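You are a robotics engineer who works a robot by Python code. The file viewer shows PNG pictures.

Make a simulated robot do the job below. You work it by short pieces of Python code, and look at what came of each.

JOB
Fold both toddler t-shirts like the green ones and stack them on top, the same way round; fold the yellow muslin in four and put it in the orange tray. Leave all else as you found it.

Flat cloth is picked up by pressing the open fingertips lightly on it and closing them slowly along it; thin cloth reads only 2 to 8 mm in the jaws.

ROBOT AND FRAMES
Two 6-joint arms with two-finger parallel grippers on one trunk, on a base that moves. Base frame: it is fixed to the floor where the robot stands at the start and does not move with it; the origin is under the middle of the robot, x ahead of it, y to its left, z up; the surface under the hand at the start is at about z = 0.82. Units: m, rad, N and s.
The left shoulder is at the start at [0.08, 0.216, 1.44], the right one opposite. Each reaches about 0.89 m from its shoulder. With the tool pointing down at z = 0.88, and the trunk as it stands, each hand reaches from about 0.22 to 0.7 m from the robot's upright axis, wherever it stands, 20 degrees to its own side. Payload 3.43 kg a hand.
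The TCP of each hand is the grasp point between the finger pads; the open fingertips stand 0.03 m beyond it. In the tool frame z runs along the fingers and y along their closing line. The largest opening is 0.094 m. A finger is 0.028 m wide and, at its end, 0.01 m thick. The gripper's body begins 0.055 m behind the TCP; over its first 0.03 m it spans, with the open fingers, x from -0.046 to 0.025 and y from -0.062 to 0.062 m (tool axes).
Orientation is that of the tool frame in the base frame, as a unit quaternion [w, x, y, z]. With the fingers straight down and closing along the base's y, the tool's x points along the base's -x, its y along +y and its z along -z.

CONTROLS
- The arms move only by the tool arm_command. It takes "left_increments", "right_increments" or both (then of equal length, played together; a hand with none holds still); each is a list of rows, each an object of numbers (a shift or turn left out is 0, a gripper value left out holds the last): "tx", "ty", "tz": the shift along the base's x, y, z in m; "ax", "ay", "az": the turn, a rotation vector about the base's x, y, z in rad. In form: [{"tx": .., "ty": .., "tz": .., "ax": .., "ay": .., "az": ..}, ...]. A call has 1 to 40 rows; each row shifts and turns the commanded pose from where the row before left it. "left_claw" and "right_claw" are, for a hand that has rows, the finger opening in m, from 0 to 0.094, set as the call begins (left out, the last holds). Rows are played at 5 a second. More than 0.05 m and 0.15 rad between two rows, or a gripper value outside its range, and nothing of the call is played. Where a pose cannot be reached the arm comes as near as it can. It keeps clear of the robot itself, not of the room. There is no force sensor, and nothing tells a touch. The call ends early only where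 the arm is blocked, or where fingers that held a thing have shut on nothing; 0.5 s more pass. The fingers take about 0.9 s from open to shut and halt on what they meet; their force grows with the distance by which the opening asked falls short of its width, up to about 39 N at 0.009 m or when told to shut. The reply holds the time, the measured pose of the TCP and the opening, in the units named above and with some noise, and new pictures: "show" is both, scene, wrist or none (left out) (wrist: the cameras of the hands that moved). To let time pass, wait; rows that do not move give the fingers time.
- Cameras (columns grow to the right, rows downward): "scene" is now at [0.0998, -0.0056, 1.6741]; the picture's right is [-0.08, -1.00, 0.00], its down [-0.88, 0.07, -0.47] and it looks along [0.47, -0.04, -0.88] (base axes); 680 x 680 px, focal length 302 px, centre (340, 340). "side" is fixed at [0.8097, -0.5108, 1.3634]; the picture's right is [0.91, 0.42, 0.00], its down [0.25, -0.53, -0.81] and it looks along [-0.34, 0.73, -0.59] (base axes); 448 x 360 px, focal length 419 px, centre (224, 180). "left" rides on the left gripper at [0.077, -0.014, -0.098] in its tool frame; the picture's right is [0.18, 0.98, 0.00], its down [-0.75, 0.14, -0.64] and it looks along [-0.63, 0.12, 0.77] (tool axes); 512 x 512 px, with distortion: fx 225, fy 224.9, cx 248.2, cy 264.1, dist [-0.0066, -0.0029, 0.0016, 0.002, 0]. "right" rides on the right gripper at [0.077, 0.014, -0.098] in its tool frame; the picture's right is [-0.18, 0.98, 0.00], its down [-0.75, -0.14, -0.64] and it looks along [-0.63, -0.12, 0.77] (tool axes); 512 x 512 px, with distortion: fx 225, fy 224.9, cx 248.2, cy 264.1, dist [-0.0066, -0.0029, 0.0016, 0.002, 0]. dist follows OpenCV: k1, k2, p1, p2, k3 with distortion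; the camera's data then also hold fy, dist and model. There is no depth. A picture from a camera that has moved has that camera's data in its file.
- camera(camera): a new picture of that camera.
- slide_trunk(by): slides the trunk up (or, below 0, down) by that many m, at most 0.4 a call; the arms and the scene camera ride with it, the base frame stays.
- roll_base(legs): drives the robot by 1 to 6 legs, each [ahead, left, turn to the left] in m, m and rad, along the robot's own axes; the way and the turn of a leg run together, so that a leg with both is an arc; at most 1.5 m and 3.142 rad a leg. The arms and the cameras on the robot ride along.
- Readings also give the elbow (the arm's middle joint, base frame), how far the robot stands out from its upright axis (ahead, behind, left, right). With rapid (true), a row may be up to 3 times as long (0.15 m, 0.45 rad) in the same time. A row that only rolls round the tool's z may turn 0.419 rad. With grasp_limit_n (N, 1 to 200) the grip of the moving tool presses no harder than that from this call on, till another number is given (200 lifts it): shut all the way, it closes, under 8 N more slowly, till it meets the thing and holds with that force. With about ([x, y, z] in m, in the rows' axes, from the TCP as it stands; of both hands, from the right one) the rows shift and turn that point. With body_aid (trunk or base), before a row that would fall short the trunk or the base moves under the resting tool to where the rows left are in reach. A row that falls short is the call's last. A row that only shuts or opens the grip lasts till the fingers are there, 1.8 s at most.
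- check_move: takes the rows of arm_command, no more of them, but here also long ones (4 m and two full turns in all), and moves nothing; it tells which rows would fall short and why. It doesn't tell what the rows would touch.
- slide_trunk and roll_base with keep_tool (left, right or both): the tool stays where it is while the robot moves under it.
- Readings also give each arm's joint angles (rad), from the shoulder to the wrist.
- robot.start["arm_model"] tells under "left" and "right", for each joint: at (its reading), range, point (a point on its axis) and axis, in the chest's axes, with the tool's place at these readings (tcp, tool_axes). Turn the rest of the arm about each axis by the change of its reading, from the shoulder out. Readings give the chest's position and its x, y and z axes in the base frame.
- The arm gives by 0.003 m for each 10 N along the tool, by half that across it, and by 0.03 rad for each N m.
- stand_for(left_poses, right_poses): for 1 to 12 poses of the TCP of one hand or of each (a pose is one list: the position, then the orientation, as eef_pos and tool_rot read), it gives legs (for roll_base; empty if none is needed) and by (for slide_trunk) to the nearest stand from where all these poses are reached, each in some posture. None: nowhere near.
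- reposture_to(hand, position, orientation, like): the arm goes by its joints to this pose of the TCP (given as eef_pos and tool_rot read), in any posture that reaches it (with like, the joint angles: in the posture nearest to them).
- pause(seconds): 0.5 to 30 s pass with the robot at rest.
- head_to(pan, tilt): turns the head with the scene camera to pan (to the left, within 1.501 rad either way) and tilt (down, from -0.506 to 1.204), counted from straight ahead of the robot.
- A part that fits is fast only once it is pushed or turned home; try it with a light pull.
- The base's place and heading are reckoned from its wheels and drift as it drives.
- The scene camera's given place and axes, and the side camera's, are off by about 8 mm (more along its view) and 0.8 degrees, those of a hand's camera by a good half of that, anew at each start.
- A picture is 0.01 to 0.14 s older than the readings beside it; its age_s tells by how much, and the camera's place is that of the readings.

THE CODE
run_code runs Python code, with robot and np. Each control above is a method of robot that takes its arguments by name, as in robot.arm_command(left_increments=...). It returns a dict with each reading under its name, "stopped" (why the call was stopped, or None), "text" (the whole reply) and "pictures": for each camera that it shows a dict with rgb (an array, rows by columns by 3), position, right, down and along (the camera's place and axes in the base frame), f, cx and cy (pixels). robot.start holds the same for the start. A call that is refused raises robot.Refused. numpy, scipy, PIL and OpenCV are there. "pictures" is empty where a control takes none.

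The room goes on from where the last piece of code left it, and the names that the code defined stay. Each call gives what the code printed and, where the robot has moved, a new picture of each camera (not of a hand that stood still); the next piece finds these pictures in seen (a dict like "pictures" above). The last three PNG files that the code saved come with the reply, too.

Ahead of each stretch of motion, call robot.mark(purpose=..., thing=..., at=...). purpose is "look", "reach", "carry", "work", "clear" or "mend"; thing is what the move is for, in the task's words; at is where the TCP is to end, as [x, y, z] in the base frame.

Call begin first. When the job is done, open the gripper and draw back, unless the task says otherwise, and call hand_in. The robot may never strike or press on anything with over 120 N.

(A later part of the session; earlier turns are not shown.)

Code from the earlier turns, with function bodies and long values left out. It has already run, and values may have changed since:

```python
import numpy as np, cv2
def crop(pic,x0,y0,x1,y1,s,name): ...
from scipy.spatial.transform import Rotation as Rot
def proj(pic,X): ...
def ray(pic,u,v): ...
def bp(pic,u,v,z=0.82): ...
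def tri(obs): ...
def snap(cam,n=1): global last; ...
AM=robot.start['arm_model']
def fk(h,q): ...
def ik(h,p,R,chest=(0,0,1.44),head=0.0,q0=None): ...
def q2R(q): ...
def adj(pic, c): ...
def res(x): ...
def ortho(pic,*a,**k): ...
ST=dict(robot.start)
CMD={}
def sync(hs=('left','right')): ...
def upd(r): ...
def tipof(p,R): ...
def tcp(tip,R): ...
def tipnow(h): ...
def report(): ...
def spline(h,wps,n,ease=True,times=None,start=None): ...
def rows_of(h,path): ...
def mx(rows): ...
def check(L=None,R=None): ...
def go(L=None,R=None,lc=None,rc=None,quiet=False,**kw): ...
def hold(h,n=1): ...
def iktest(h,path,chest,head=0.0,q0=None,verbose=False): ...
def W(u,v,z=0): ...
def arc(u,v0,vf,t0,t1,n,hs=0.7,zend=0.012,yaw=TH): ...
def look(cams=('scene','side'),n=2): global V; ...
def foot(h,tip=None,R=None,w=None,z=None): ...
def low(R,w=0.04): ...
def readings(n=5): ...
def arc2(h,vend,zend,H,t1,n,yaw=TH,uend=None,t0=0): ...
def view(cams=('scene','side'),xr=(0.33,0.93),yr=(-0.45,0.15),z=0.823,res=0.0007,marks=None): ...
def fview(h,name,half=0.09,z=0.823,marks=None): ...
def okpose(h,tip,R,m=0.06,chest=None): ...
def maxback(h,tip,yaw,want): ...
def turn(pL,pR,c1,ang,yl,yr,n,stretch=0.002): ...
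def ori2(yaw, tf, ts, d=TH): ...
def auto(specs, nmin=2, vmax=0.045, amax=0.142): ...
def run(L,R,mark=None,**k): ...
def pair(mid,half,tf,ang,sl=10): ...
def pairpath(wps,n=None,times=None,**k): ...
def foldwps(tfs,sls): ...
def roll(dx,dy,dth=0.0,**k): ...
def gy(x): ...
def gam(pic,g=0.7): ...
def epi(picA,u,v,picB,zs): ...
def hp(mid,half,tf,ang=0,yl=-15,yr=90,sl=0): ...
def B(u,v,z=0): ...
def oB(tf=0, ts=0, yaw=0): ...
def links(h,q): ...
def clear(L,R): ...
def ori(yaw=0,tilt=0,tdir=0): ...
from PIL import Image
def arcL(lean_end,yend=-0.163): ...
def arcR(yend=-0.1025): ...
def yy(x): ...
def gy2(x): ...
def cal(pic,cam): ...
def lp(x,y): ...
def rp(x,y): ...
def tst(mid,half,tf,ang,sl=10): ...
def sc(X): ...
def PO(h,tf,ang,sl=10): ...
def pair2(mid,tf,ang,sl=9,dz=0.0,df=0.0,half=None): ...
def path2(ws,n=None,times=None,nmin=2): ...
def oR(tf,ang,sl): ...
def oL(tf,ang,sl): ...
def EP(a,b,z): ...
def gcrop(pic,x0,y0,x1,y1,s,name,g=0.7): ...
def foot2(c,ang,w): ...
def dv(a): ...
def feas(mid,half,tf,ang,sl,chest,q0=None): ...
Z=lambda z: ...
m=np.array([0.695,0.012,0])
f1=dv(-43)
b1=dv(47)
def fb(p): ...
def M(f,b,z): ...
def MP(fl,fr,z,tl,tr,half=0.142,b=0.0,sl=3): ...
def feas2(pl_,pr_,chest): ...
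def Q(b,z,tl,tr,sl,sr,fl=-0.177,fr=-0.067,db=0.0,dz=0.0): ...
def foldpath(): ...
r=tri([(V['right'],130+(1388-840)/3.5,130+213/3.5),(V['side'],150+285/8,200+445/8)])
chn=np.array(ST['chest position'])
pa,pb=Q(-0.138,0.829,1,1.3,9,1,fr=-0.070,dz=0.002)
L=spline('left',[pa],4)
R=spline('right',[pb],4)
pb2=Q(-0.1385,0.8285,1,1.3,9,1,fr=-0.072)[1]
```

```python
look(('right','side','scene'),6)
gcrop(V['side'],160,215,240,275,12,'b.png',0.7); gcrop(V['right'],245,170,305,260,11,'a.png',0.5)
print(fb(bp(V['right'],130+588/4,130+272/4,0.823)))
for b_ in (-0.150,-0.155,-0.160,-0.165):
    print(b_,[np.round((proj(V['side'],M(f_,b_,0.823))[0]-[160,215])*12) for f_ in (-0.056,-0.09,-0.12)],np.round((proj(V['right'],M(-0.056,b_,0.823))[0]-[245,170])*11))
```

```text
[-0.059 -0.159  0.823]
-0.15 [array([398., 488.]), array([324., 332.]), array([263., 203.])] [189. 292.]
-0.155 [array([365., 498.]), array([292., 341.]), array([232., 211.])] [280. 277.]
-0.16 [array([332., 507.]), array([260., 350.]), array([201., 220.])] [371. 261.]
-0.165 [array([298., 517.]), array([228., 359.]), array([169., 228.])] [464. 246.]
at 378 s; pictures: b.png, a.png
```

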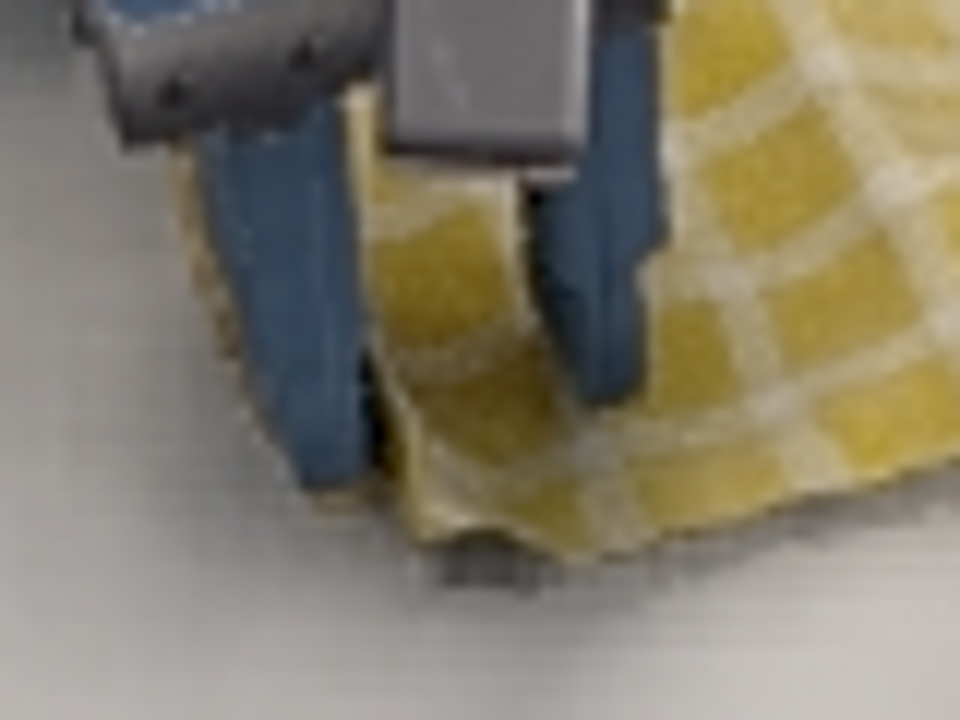

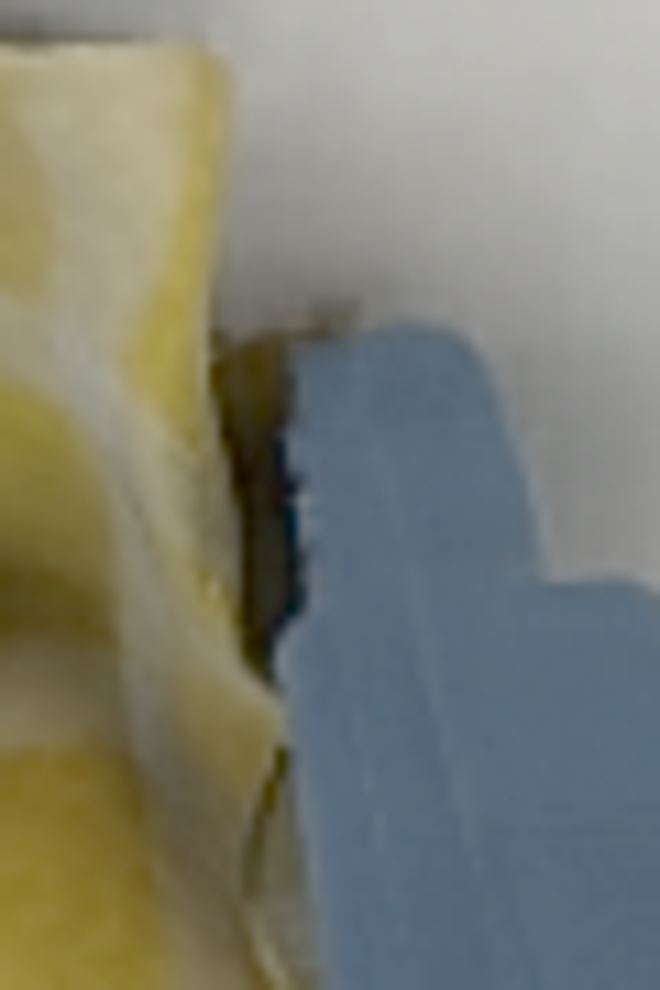

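```python
pb=Q(-0.1355,0.8195,1,1.3,9,1,fr=-0.073)[1]
pb1=Q(-0.1358,0.8255,1,1.3,9,1,fr=-0.073)[1]
run(None,spline('right',[pb1,pb],3),('mend','yellow muslin','right'))
pb2=Q(-0.132,0.8192,1,1.0,9,1,fr=-0.073)[1]
run(None,spline('right',[pb2],6),('mend','yellow muslin','right'),rc=0.0)
look(('right','side'),4)
gcrop(V['right'],130,130,370,320,4,'a.png',0.8); gcrop(V['side'],160,215,240,275,12,'b.png',0.7)
```

```text
{'right_increments': (np.float64(0.004), np.float64(0.0))}
every row is in reach
left tip [0.4703 0.0307 0.8313] err mm [-1.2 -1.2  0.3] rot err 0.006 w 0.0076 q [-0.874, 0.035, 0.0, 1.604, -0.04, -1.485, 0.113]
right tip [ 0.5495 -0.0383  0.8214] err mm [ 0.3 -1.   1.9] rot err 0.002 w 0.0319 q [-0.145, -0.021, 0.0, 1.644, 0.028, -1.616, -2.234]
t 378.8 stopped None chest [0.1224, 0.1163, 1.4396] base [0.1272, 0.1198, 0.009]
{'right_increments': (np.float64(0.001), np.float64(0.001))}
every row is in reach
left tip [0.4704 0.0305 0.8312] err mm [-1.  -1.4  0.2] rot err 0.005 w 0.0076 q [-0.874, 0.035, 0.0, 1.604, -0.04, -1.485, 0.113]
right tip [ 0.5508 -0.0362  0.8212] err mm [-0.9 -1.5  2. ] rot err 0.006 w 0.0019 q [-0.154, -0.017, 0.0, 1.639, 0.024, -1.616, -2.231]
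t 381.3 stopped None chest [0.1228, 0.116, 1.4395] base [0.1272, 0.1197, 0.009]
at 381 s; pictures: scene, right, side, a.png, b.png
```

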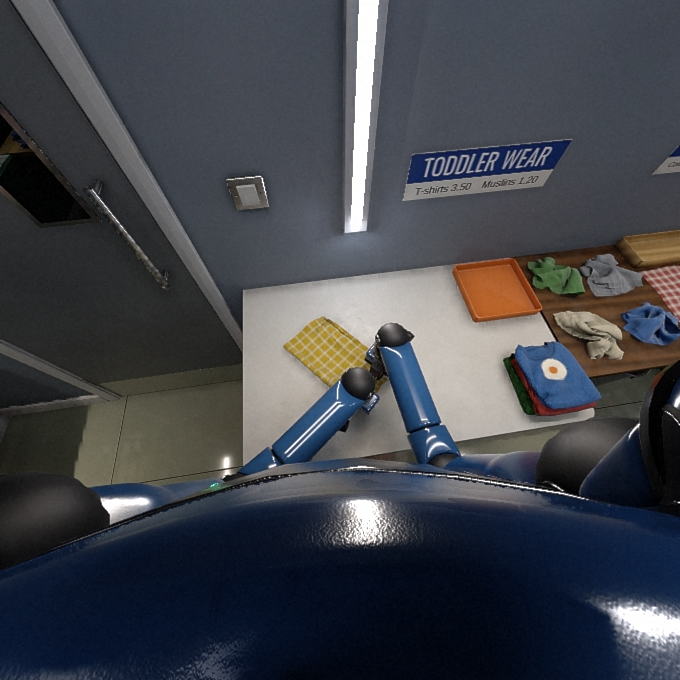

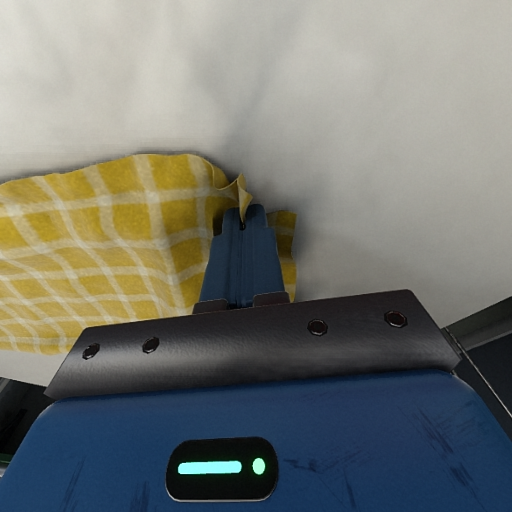

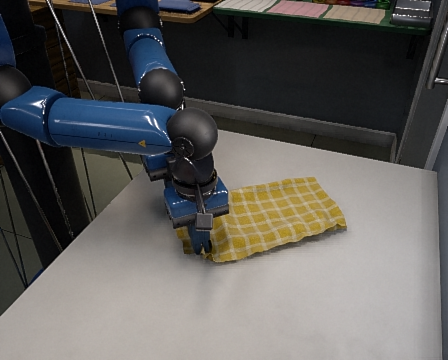

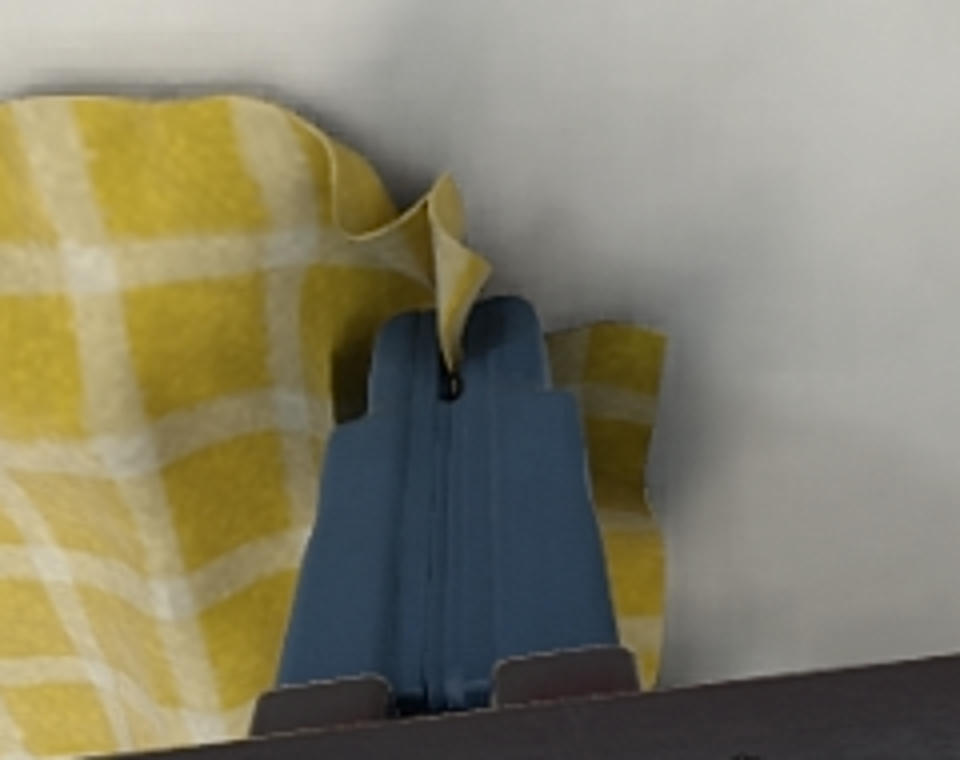

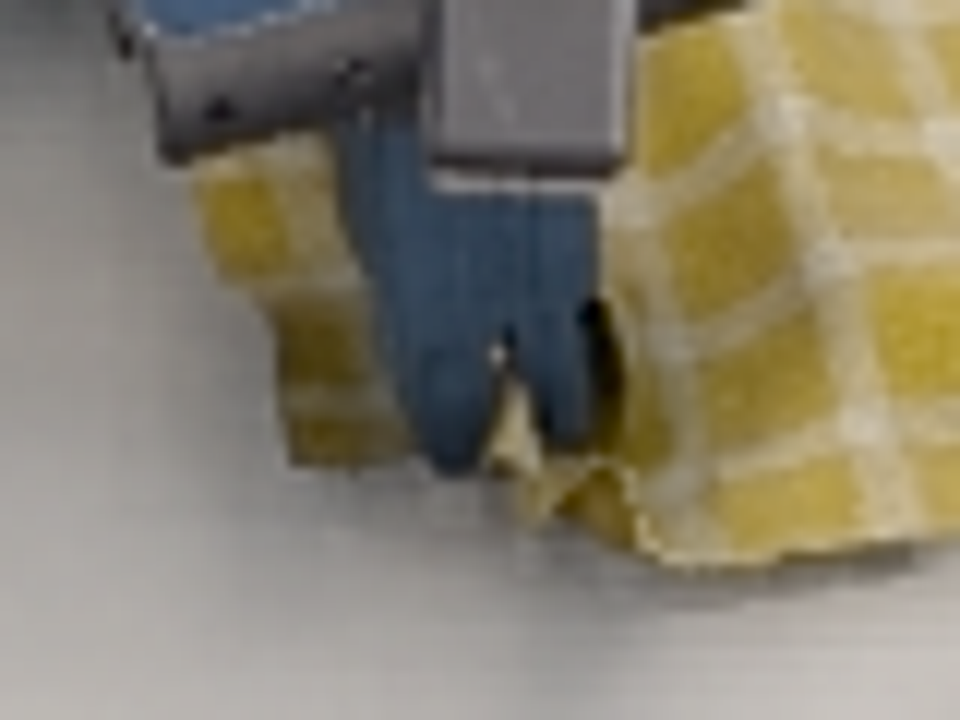

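```python
look(('right','side','scene','left'),4)
def ofb(pic,name,fr=(-0.22,0.02),br=(-0.2,0.2),z=0.824,res=0.0004,marks=(),g=0.8):
    fs=np.arange(fr[0],fr[1],res); bs=np.arange(br[1],br[0],-res)
    F,Bb=np.meshgrid(fs,bs); Pw=m[None,None]+F[...,None]*f1+Bb[...,None]*b1+Z(z)
    d=Pw-np.array(pic['position']); X=d@np.array(pic['right']); Y=d@np.array(pic['down']); Zc=d@np.array(pic['along'])
    x=X/Zc; y=Y/Zc
    if pic.get('dist') is not None:
        k1,k2,p1,p2,k3=pic['dist']; r2=x*x+y*y; rad=1+k1*r2+k2*r2*r2
        x,y=x*rad+2*p1*x*y+p2*(r2+2*x*x),y*rad+p1*(r2+2*y*y)+2*p2*x*y
    u=pic['f']*x+pic['cx']-0.5; v=pic.get('fy',pic['f'])*y+pic['cy']-0.5
    import cv2
    im=cv2.remap(pic['rgb'],u.astype(np.float32),v.astype(np.float32),cv2.INTER_CUBIC); im[Zc<=0.01]=0
    im=Image.fromarray((255*(im/255.0)**g).astype(np.uint8)); from PIL import ImageDraw; D=ImageDraw.Draw(im,'RGBA')
    for t in np.arange(np.ceil(fr[0]/0.02),fr[1]/0.02):
        X_=(t*0.02-fr[0])/res; D.line([(X_,0),(X_,im.size[1])],fill=(0,255,255,70)); D.text((X_+2,2),'%.2f'%(t*0.02),fill=(255,0,255,255))
    for t in np.arange(np.ceil(br[0]/0.02),br[1]/0.02):
        Y_=(br[1]-t*0.02)/res; D.line([(0,Y_),(im.size[0],Y_)],fill=(0,255,255,70)); D.text((2,Y_-11),'%.2f'%(t*0.02),fill=(255,0,255,255))
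    for p in marks:
        p=np.array(list(p[:2])+[0]); X_=((p-m)@f1-fr[0])/res; Y_=(br[1]-(p-m)@b1)/res; D.ellipse([X_-3,Y_-3,X_+3,Y_+3],outline=(255,0,0,255))
    im.save(name); return im
print({k:v for k,v in V['right'].items() if k!='rgb'})
ofb(V['right'],'a.png',(-0.16,0.02),(-0.2,-0.02),0.823,0.00022,foot('right'))
ofb(V['scene'],'b.png',(-0.24,0.04),(-0.2,0.2),0.826,0.00045,foot('right')+foot('left'))
ofb(V['side'],'c.png',(-0.24,0.04),(-0.2,0.2),0.824,0.00045,foot('right')+foot('left'));
```

```text
{'position': array([ 0.59422513, -0.09817258,  0.94539104]), 'right': array([-0.80488799, -0.59319299, -0.01898069]), 'down': array([-0.45659971,  0.59840559,  0.65848565]), 'along': array([-0.37918512,  0.53863439, -0.7524317 ]), 'f': 225.0, 'cx': 248.2, 'cy': 264.1, 'fy': 224.9, 'dist': array([-0.0066, -0.0029,  0.0016,  0.002 ,  0.    ]), 'model': 'radial', 'age_s': 0.029}
at 381 s; pictures: a.png, b.png, c.png
```

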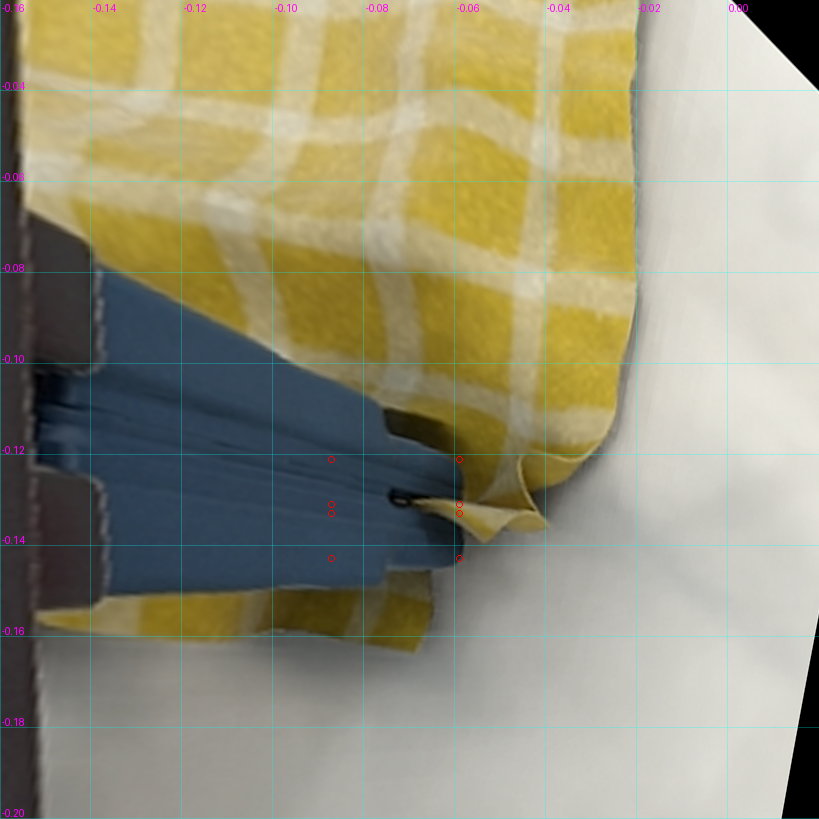

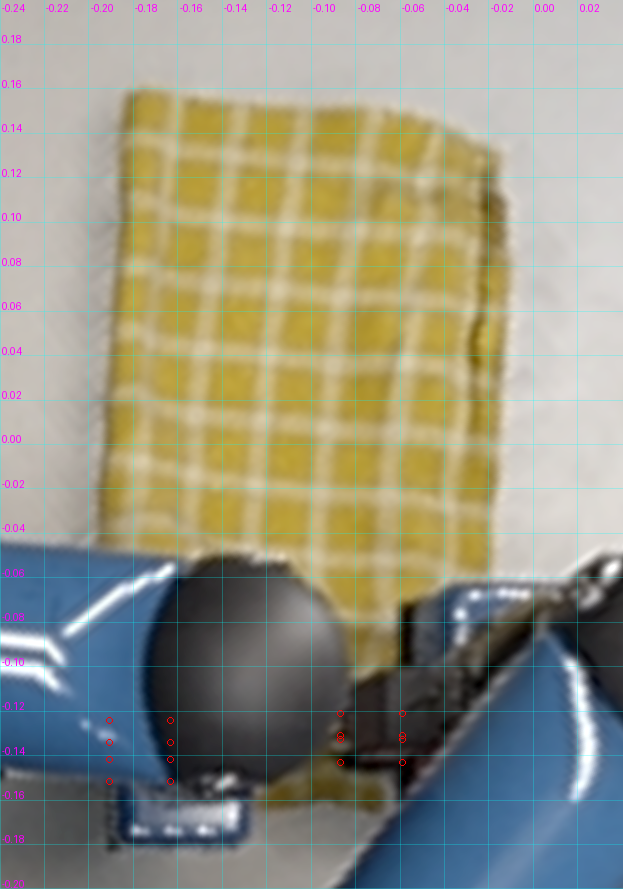

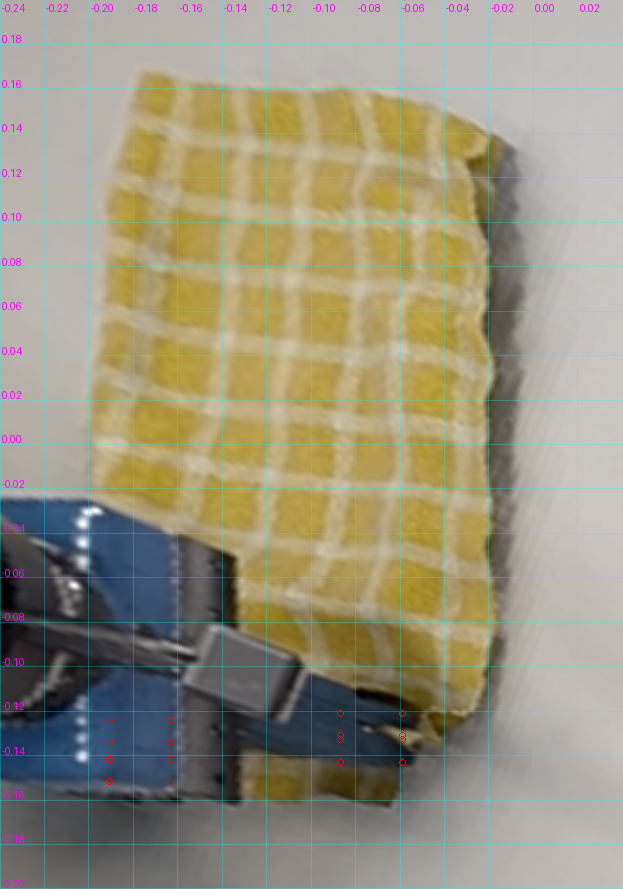

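```python
chn=np.array(ST['chest position'])
ofb(V['left'],'a.png',(-0.24,0.0),(-0.17,0.19),0.83,0.0004,foot('left'),0.6)
for sl in (15,22,28):
  for tr,sr in ((8,5),(12,10),(15,15),(12,0)):
    lp=(M(-0.177,-0.138,0.834),oL(0,47,sl))
    print(sl,tr,sr,feas2(lp,(M(-0.112,0.115,0.822),oR(tr,47,sr)),chn),feas2(lp,(M(-0.15,0.124,0.822),oR(tr,47,sr)),chn),feas2(lp,(M(-0.09,0.0,0.87),oR(tr,47,sr)),chn))
```

```text
15 8 5 ([0.63, 0.74], -0.02, (3, 1)) ([0.63, 0.74], -0.039, (3, 1)) ([0.63, 0.38], 0.0, (3, 2))
15 12 10 ([0.63, 0.76], -0.015, (3, 1)) ([0.63, 0.76], -0.037, (3, 1)) ([0.63, 0.4], 0.015, (3, 2))
15 15 15 ([0.63, 0.73], -0.004, (3, 1)) ([0.63, 0.78], -0.028, (3, 1)) ([0.63, 0.4], 0.026, (3, 1))
15 12 0 ([0.63, 0.79], -0.043, (3, 1)) ([0.63, 0.78], -0.063, (3, 1)) ([0.63, 0.47], -0.006, (3, 2))
22 8 5 ([0.78, 0.74], 0.007, (3, 1)) ([0.78, 0.74], -0.013, (3, 1)) ([0.78, 0.38], 0.022, (3, 1))
22 12 10 ([0.78, 0.76], 0.013, (3, 1)) ([0.78, 0.76], -0.009, (3, 1)) ([0.78, 0.4], 0.035, (3, 1))
22 15 15 ([0.78, 0.73], 0.024, (3, 1)) ([0.78, 0.78], 0.0, (3, 1)) ([0.78, 0.4], 0.046, (3, 1))
22 12 0 ([0.78, 0.79], -0.015, (3, 1)) ([0.78, 0.78], -0.035, (3, 1)) ([0.78, 0.47], 0.019, (3, 2))
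28 8 5 ([0.82, 0.74], 0.031, (3, 1)) ([0.82, 0.74], 0.011, (3, 1)) ([0.82, 0.38], 0.041, (3, 1))
28 12 10 ([0.82, 0.76], 0.038, (3, 1)) ([0.82, 0.76], 0.016, (3, 1)) ([0.82, 0.4], 0.054, (3, 1))
28 15 15 ([0.82, 0.73], 0.048, (3, 1)) ([0.82, 0.78], 0.025, (3, 1)) ([0.82, 0.4], 0.064, (3, 1))
28 12 0 ([0.82, 0.79], 0.01, (3, 1)) ([0.82, 0.78], -0.01, (3, 1)) ([0.82, 0.47], 0.04, (3, 2))
at 381 s; pictures: a.png
```

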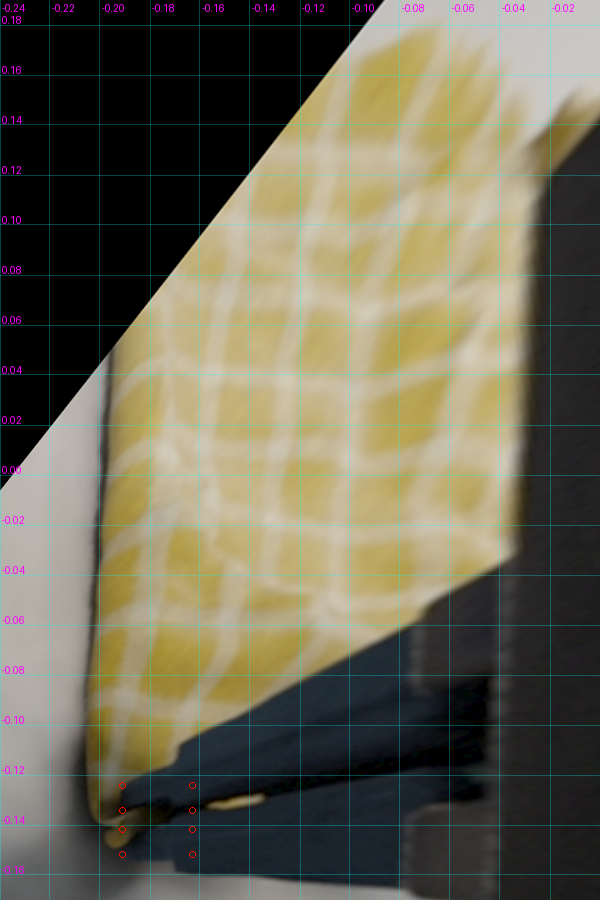

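```python
RS=oR(0,-3,18); off=0.0133*dv(87)
def PS(f,b,z): return (M(f,b,z)+off,RS)
lp=(M(-0.177,-0.138,0.834),oL(0,47,29))
print(feas2(lp,PS(-0.118,0.118,0.825),chn),feas2(lp,PS(-0.158,0.128,0.825),chn))
t0=tipnow('right'); R0=CMD['right'][1]
wr=[(t0+Z(0.012),R0),(t0+Z(0.04)+0.012*b1+0.008*f1,oR(2,44,3)),(M(-0.075,-0.01,0.878),oR(3,22,11)),PS(-0.116,0.108,0.862),PS(-0.118,0.118,0.842)]
Rr=[(t0+Z(0.003),R0)]*2+spline('right',wr,14,start=(t0+Z(0.003),R0))
Ll=spline('left',[lp],9); Ll=Ll+[Ll[-1]]*(len(Rr)-9)
print(clear(Ll,Rr)); check(Ll,Rr);
```

```text
([0.82, 0.75], 0.039, (3, 1)) ([0.82, 0.78], 0.016, (3, 1))
[0.02  0.026 0.036 0.048 0.058 0.064 0.062 0.061 0.06  0.053 0.047 0.041
 0.037 0.036 0.037 0.039]
{'left_increments': (np.float64(0.001), np.float64(0.049)), 'right_increments': (np.float64(0.029), np.float64(0.094))}
every row is in reach
at 381 s; pictures: scene, side
```

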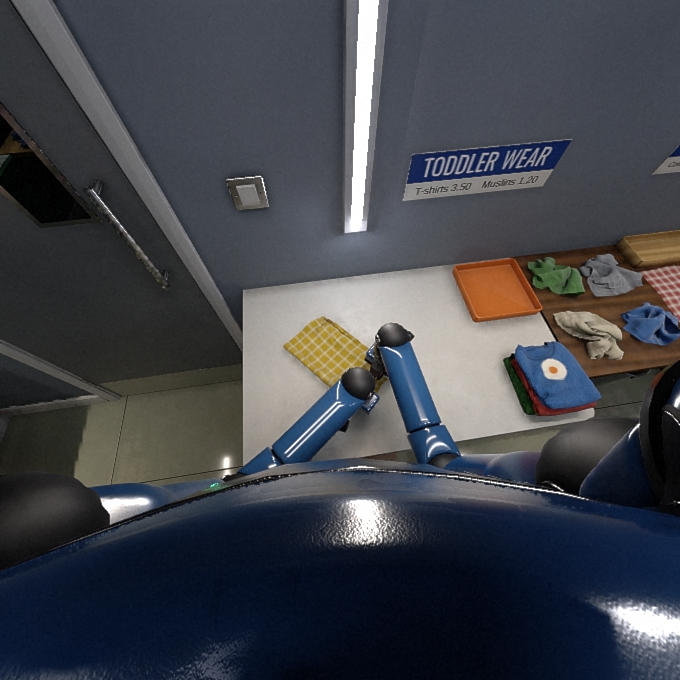

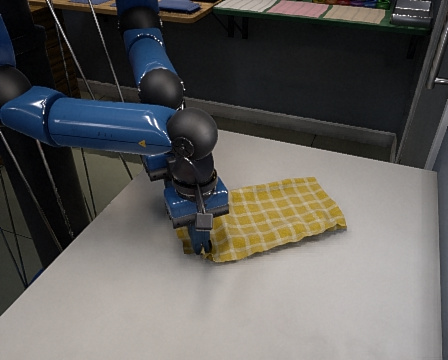

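```python
run(Ll,Rr,('mend','yellow muslin','right'),rc=0.016)
look(('right','side','scene','left'),3)
ofb(V['side'],'c.png',(-0.24,0.04),(-0.2,0.2),0.824,0.00045,foot('right')+foot('left'))
ofb(V['right'],'a.png',(-0.24,0.04),(-0.1,0.2),0.825,0.00035,foot('right'))
gcrop(V['side'],130,140,380,300,3.8,'b.png',0.9)
```

```text
{'left_increments': (np.float64(0.001), np.float64(0.049)), 'right_increments': (np.float64(0.029), np.float64(0.094))}
every row is in reach
left tip [0.4713 0.0306 0.8341] err mm [-0.1 -1.3  0.2] rot err 0.006 w 0.0076 q [-0.888, -0.171, 0.0, 1.745, -0.075, -1.079, 0.15]
right tip [0.6898 0.1911 0.8418] err mm [ 0.  -1.  -0.2] rot err 0.005 w 0.016 q [-0.414, 0.541, 0.0, 0.883, 0.293, -1.29, -1.161]
t 385.0 stopped None chest [0.1239, 0.1164, 1.4395] base [0.1272, 0.1198, 0.009]
at 385 s; pictures: scene, right, left, side, c.png, a.png, b.png
```

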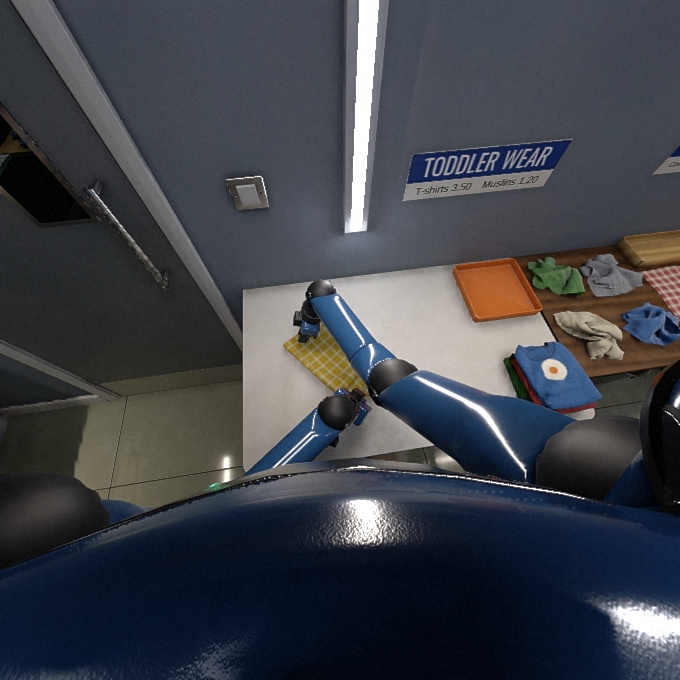

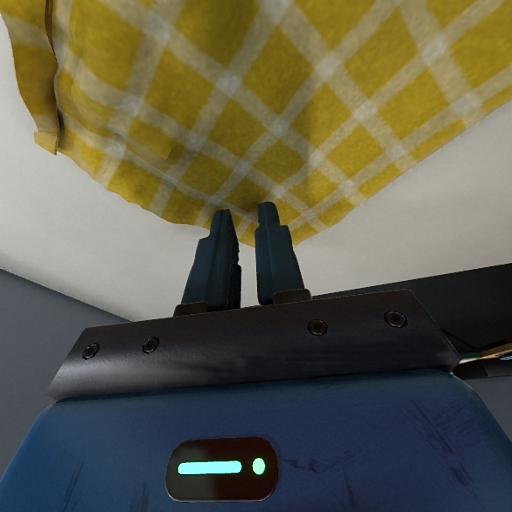

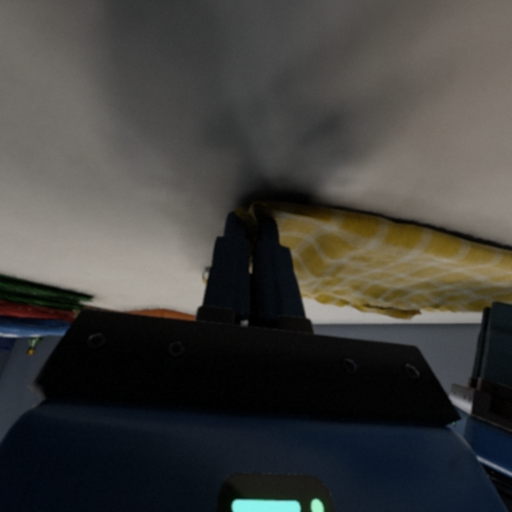

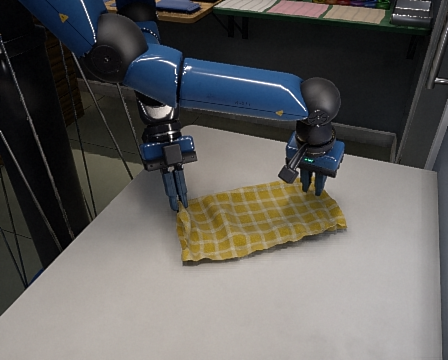

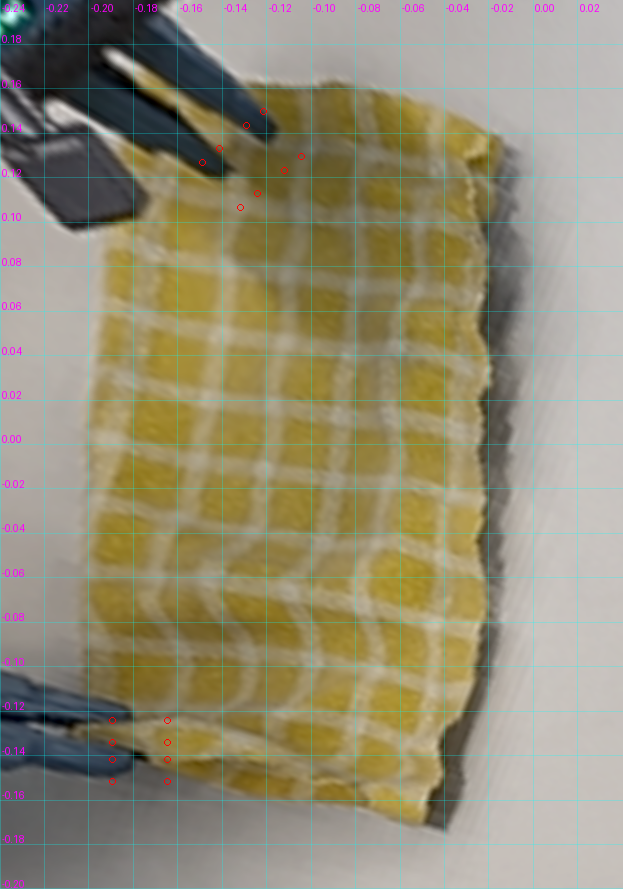

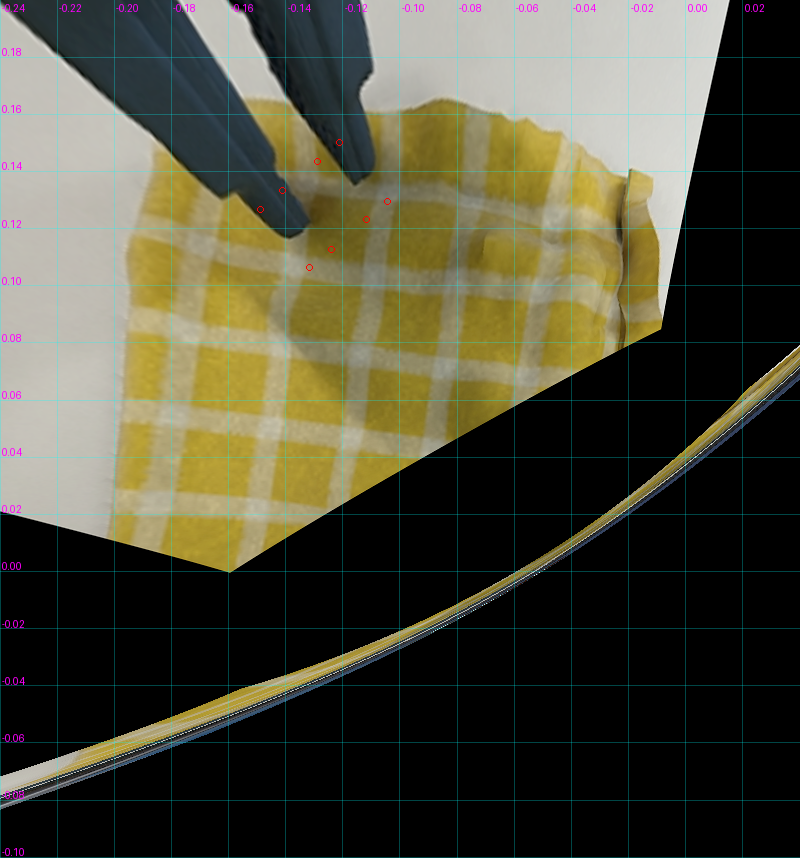

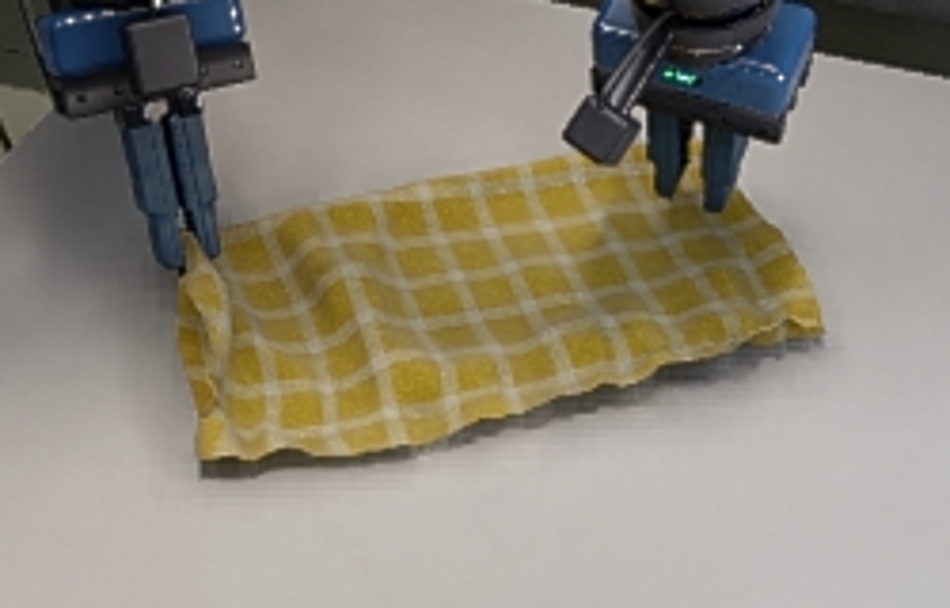

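```python
Rr=spline('right',[PS(-0.118,0.118,0.825)],3)
Rr=Rr+spline('right',[PS(-0.139,0.123,0.825)],4,start=Rr[-1])
print(clear(None,Rr))
run(None,Rr,('mend','yellow muslin','right'))
look(('right','side','scene'),3)
ofb(V['side'],'c.png',(-0.24,0.04),(-0.2,0.2),0.824,0.00045,foot('right')+foot('left'))
ofb(V['right'],'a.png',(-0.24,0.04),(0.0,0.2),0.825,0.00035,foot('right'))
ofb(V['scene'],'b.png',(-0.24,0.04),(-0.2,0.2),0.826,0.00045,foot('right')+foot('left'));
```

```text
[0.038 0.039 0.039 0.037 0.033 0.03  0.027]
{'right_increments': (np.float64(0.007), np.float64(0.0))}
every row is in reach
left tip [0.471  0.0306 0.8342] err mm [-0.4 -1.4  0.3] rot err 0.007 w 0.0076 q [-0.888, -0.171, 0.0, 1.745, -0.075, -1.079, 0.15]
right tip [0.6779 0.2092 0.8254] err mm [-0.1 -0.8  0.4] rot err 0.004 w 0.016 q [-0.457, 0.55, 0.0, 0.815, 0.29, -1.218, -1.129]
t 386.7 stopped None chest [0.1234, 0.1161, 1.4395] base [0.1272, 0.1198, 0.009]
at 387 s; pictures: scene, right, side, c.png, a.png, b.png
```

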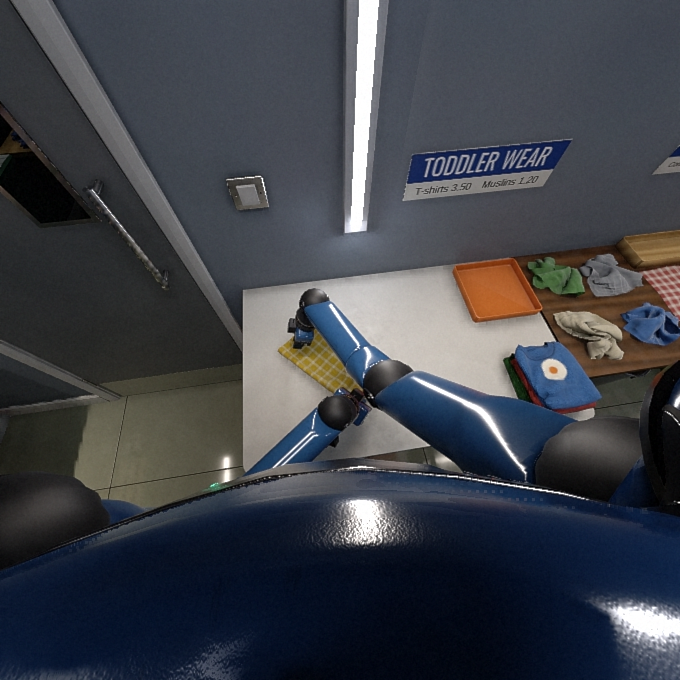

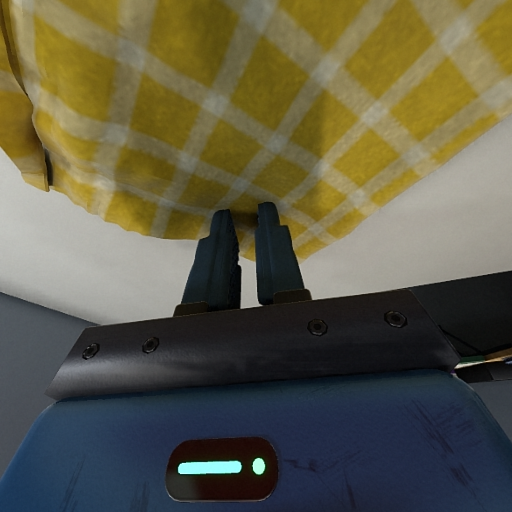

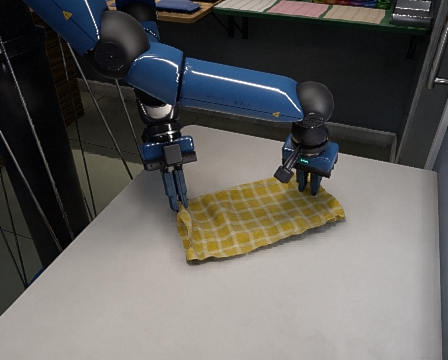

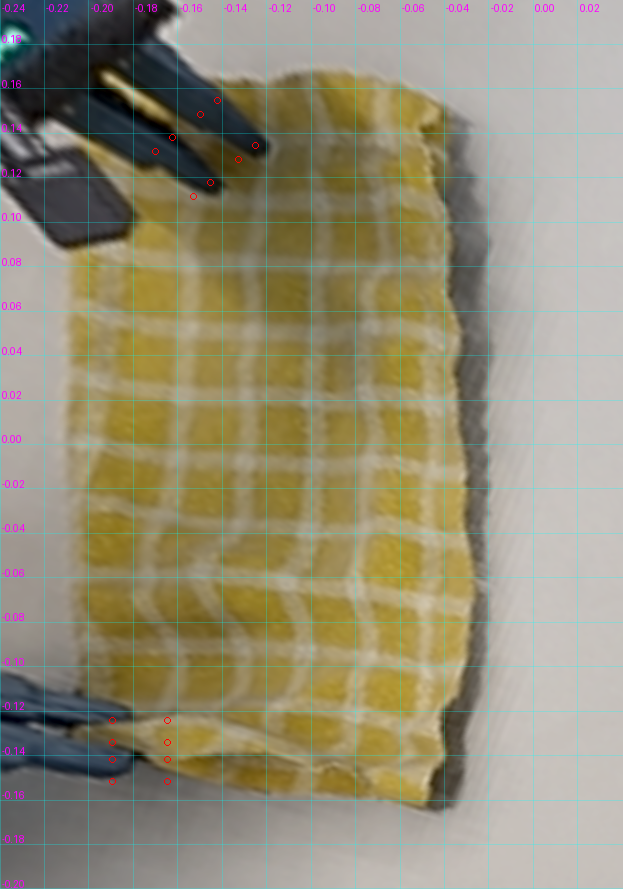

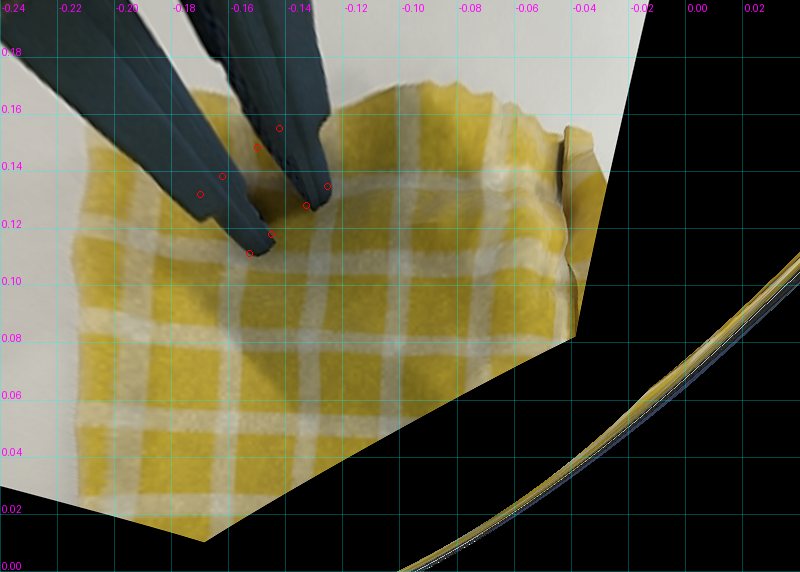

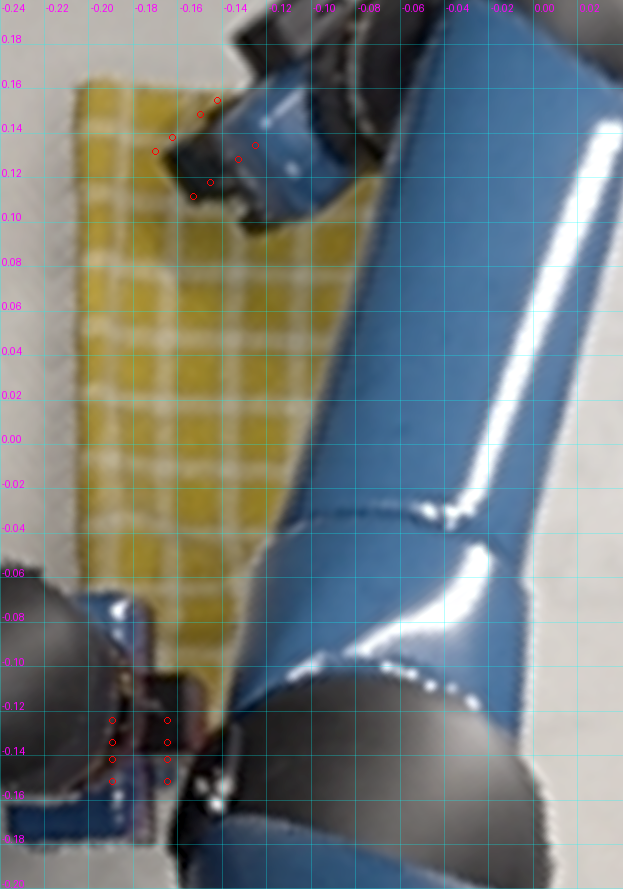

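```python
chn=np.array(ST['chest position']); piv=M(-0.177,-0.138,0)
def rotp(p,deg):
    c,s=np.cos(np.radians(deg)),np.sin(np.radians(deg)); d=np.array(p,float)-piv
    return piv+np.array([c*d[0]-s*d[1],s*d[0]+c*d[1],d[2]])
def feas3(pl_,pr_,chest):
    o=[]; qs=[]
    for h,p in (('left',pl_),('right',pr_)):
        best=None
        for q7 in (-2.2,-1.0,0.2):
            q,e=ik(h,tcp(*p),p[1],chest,0.009,np.array([0,0.3,0,1.4,0,-1.5,q7]))
            if best is None or e<best[1]: best=(q,e)
            if e<5e-4: break
        q,e=best; qs.append(q)
        rg=np.array(AM[h]['range']); mg=np.minimum(q-rg[:,0],rg[:,1]-q)[[0,1,3,4,5,6]].min()
        o.append(mg if e<5e-4 else -e*10)
    s=np.linspace(0,1,12)[:,None]
    D=[(np.linalg.norm((a+s*(b-a))[:,None]-(c+s*(d-c))[None],axis=2).min()-r1-r2,i,j) for i,(a,b,r1) in enumerate(links('left',qs[0])) for j,(c,d,r2) in enumerate(links('right',qs[1]))]
    d=min(D); return np.round(o,2).tolist(),round(float(d[0]),3),d[1:]
for rot in (-12,-16):
    ax=47+rot; p=rotp(M(-0.183,0.132,0.822),rot); print(rot,p.round(3))
    for tl in (0,-10):
        lp=(M(-0.177,-0.138,0.834),oL(tl,ax+5,29))
        print('  pinch',tl,[(s_,feas3(lp,(p,oR(0,ax-90,s_)),chn)) for s_ in (4,7,10)])
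        q=p-0.06*dv(ax-90)+Z(0.012)
        print('  end',tl,[(t_,feas3(lp,(q,oR(t_,ax-82,12)),chn)) for t_ in (-5,-15,-22)])
```

```text
-12 [0.689 0.192 0.822]
  pinch 0 [(4, ([0.82, 0.6], 0.029, (3, 1))), (7, ([0.82, 0.72], 0.016, (3, 1))), (10, ([0.82, 0.8], 0.007, (3, 1)))]
  end 0 [(-5, ([0.82, 0.76], -0.012, (3, 1))), (-15, ([0.82, 0.75], 0.011, (3, 1))), (-22, ([0.82, 0.71], 0.029, (3, 1)))]
  pinch -10 [(4, ([0.84, 0.6], 0.023, (3, 1))), (7, ([0.84, 0.72], 0.014, (3, 1))), (10, ([0.84, 0.8], 0.008, (3, 1)))]
  end -10 [(-5, ([0.84, 0.76], -0.009, (3, 1))), (-15, ([0.84, 0.75], 0.012, (3, 1))), (-22, ([0.84, 0.71], 0.028, (3, 1)))]
-16 [0.7   0.176 0.822]
  pinch 0 [(4, ([0.82, 0.59], 0.036, (3, 1))), (7, ([0.82, 0.71], 0.023, (3, 1))), (10, ([0.82, 0.8], 0.015, (3, 1)))]
  end 0 [(-5, ([0.82, 0.77], -0.004, (3, 1))), (-15, ([0.82, 0.77], 0.018, (3, 1))), (-22, ([0.82, 0.7], 0.036, (3, 1)))]
  pinch -10 [(4, ([0.85, 0.59], 0.03, (3, 1))), (7, ([0.85, 0.71], 0.021, (3, 1))), (10, ([0.85, 0.8], 0.016, (3, 1)))]
  end -10 [(-5, ([0.85, 0.77], -0.001, (3, 1))), (-15, ([0.85, 0.77], 0.019, (3, 1))), (-22, ([0.85, 0.7], 0.035, (3, 1)))]
at 387 s; pictures: none, as the robot has not moved
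```

```python
Rz=lambda d:Rot.from_euler('z',d,degrees=True).as_matrix()
t0=tipnow('right'); R0=CMD['right'][1]
wr=[(rotp(t0,d),Rz(d)@R0) for d in (-5,-10,-15)]
Rr=spline('right',wr,8)
Ll=spline('left',[(M(-0.177,-0.138,0.834),oL(0,36,29))],8)
pp=rotp(M(-0.181,0.128,0.85),-15)
R2_=spline('right',[(Rr[-1][0]+Z(0.022),Rz(-6)@Rr[-1][1]),(pp,oR(0,-58,4))],8,start=Rr[-1],times=[1,3])
Rr=Rr+R2_; Ll=Ll+[Ll[-1]]*8
print(clear(Ll,Rr))
run(Ll,Rr,('mend','yellow muslin','right'))
look(('right','side','scene'),3)
ofb(V['side'],'c.png',(-0.24,0.08),(-0.2,0.2),0.824,0.00045,foot('right')+foot('left'))
ofb(V['right'],'a.png',(-0.2,0.06),(0.0,0.2),0.828,0.0003,foot('right'))
gcrop(V['side'],130,140,380,320,3.8,'b.png',0.9)
```

```text
[0.03  0.033 0.037 0.041 0.045 0.049 0.052 0.054 0.053 0.051 0.049 0.043
 0.037 0.033 0.03  0.029]
{'left_increments': (np.float64(0.0), np.float64(0.03)), 'right_increments': (np.float64(0.011), np.float64(0.149))}
every row is in reach
left tip [0.4712 0.031  0.8338] err mm [-0.4 -0.9 -0.2] rot err 0.005 w 0.0076 q [-0.815, -0.175, 0.0, 1.745, 0.07, -1.068, -0.154]
right tip [0.6952 0.1752 0.8497] err mm [ 0.3 -1.  -0.3] rot err 0.003 w 0.016 q [-0.497, 0.595, 0.0, 0.852, 0.007, -1.375, -0.052]
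t 390.4 stopped None chest [0.1235, 0.1163, 1.4395] base [0.1272, 0.1198, 0.009]
at 390 s; pictures: scene, right, left, side, c.png, a.png, b.png
```

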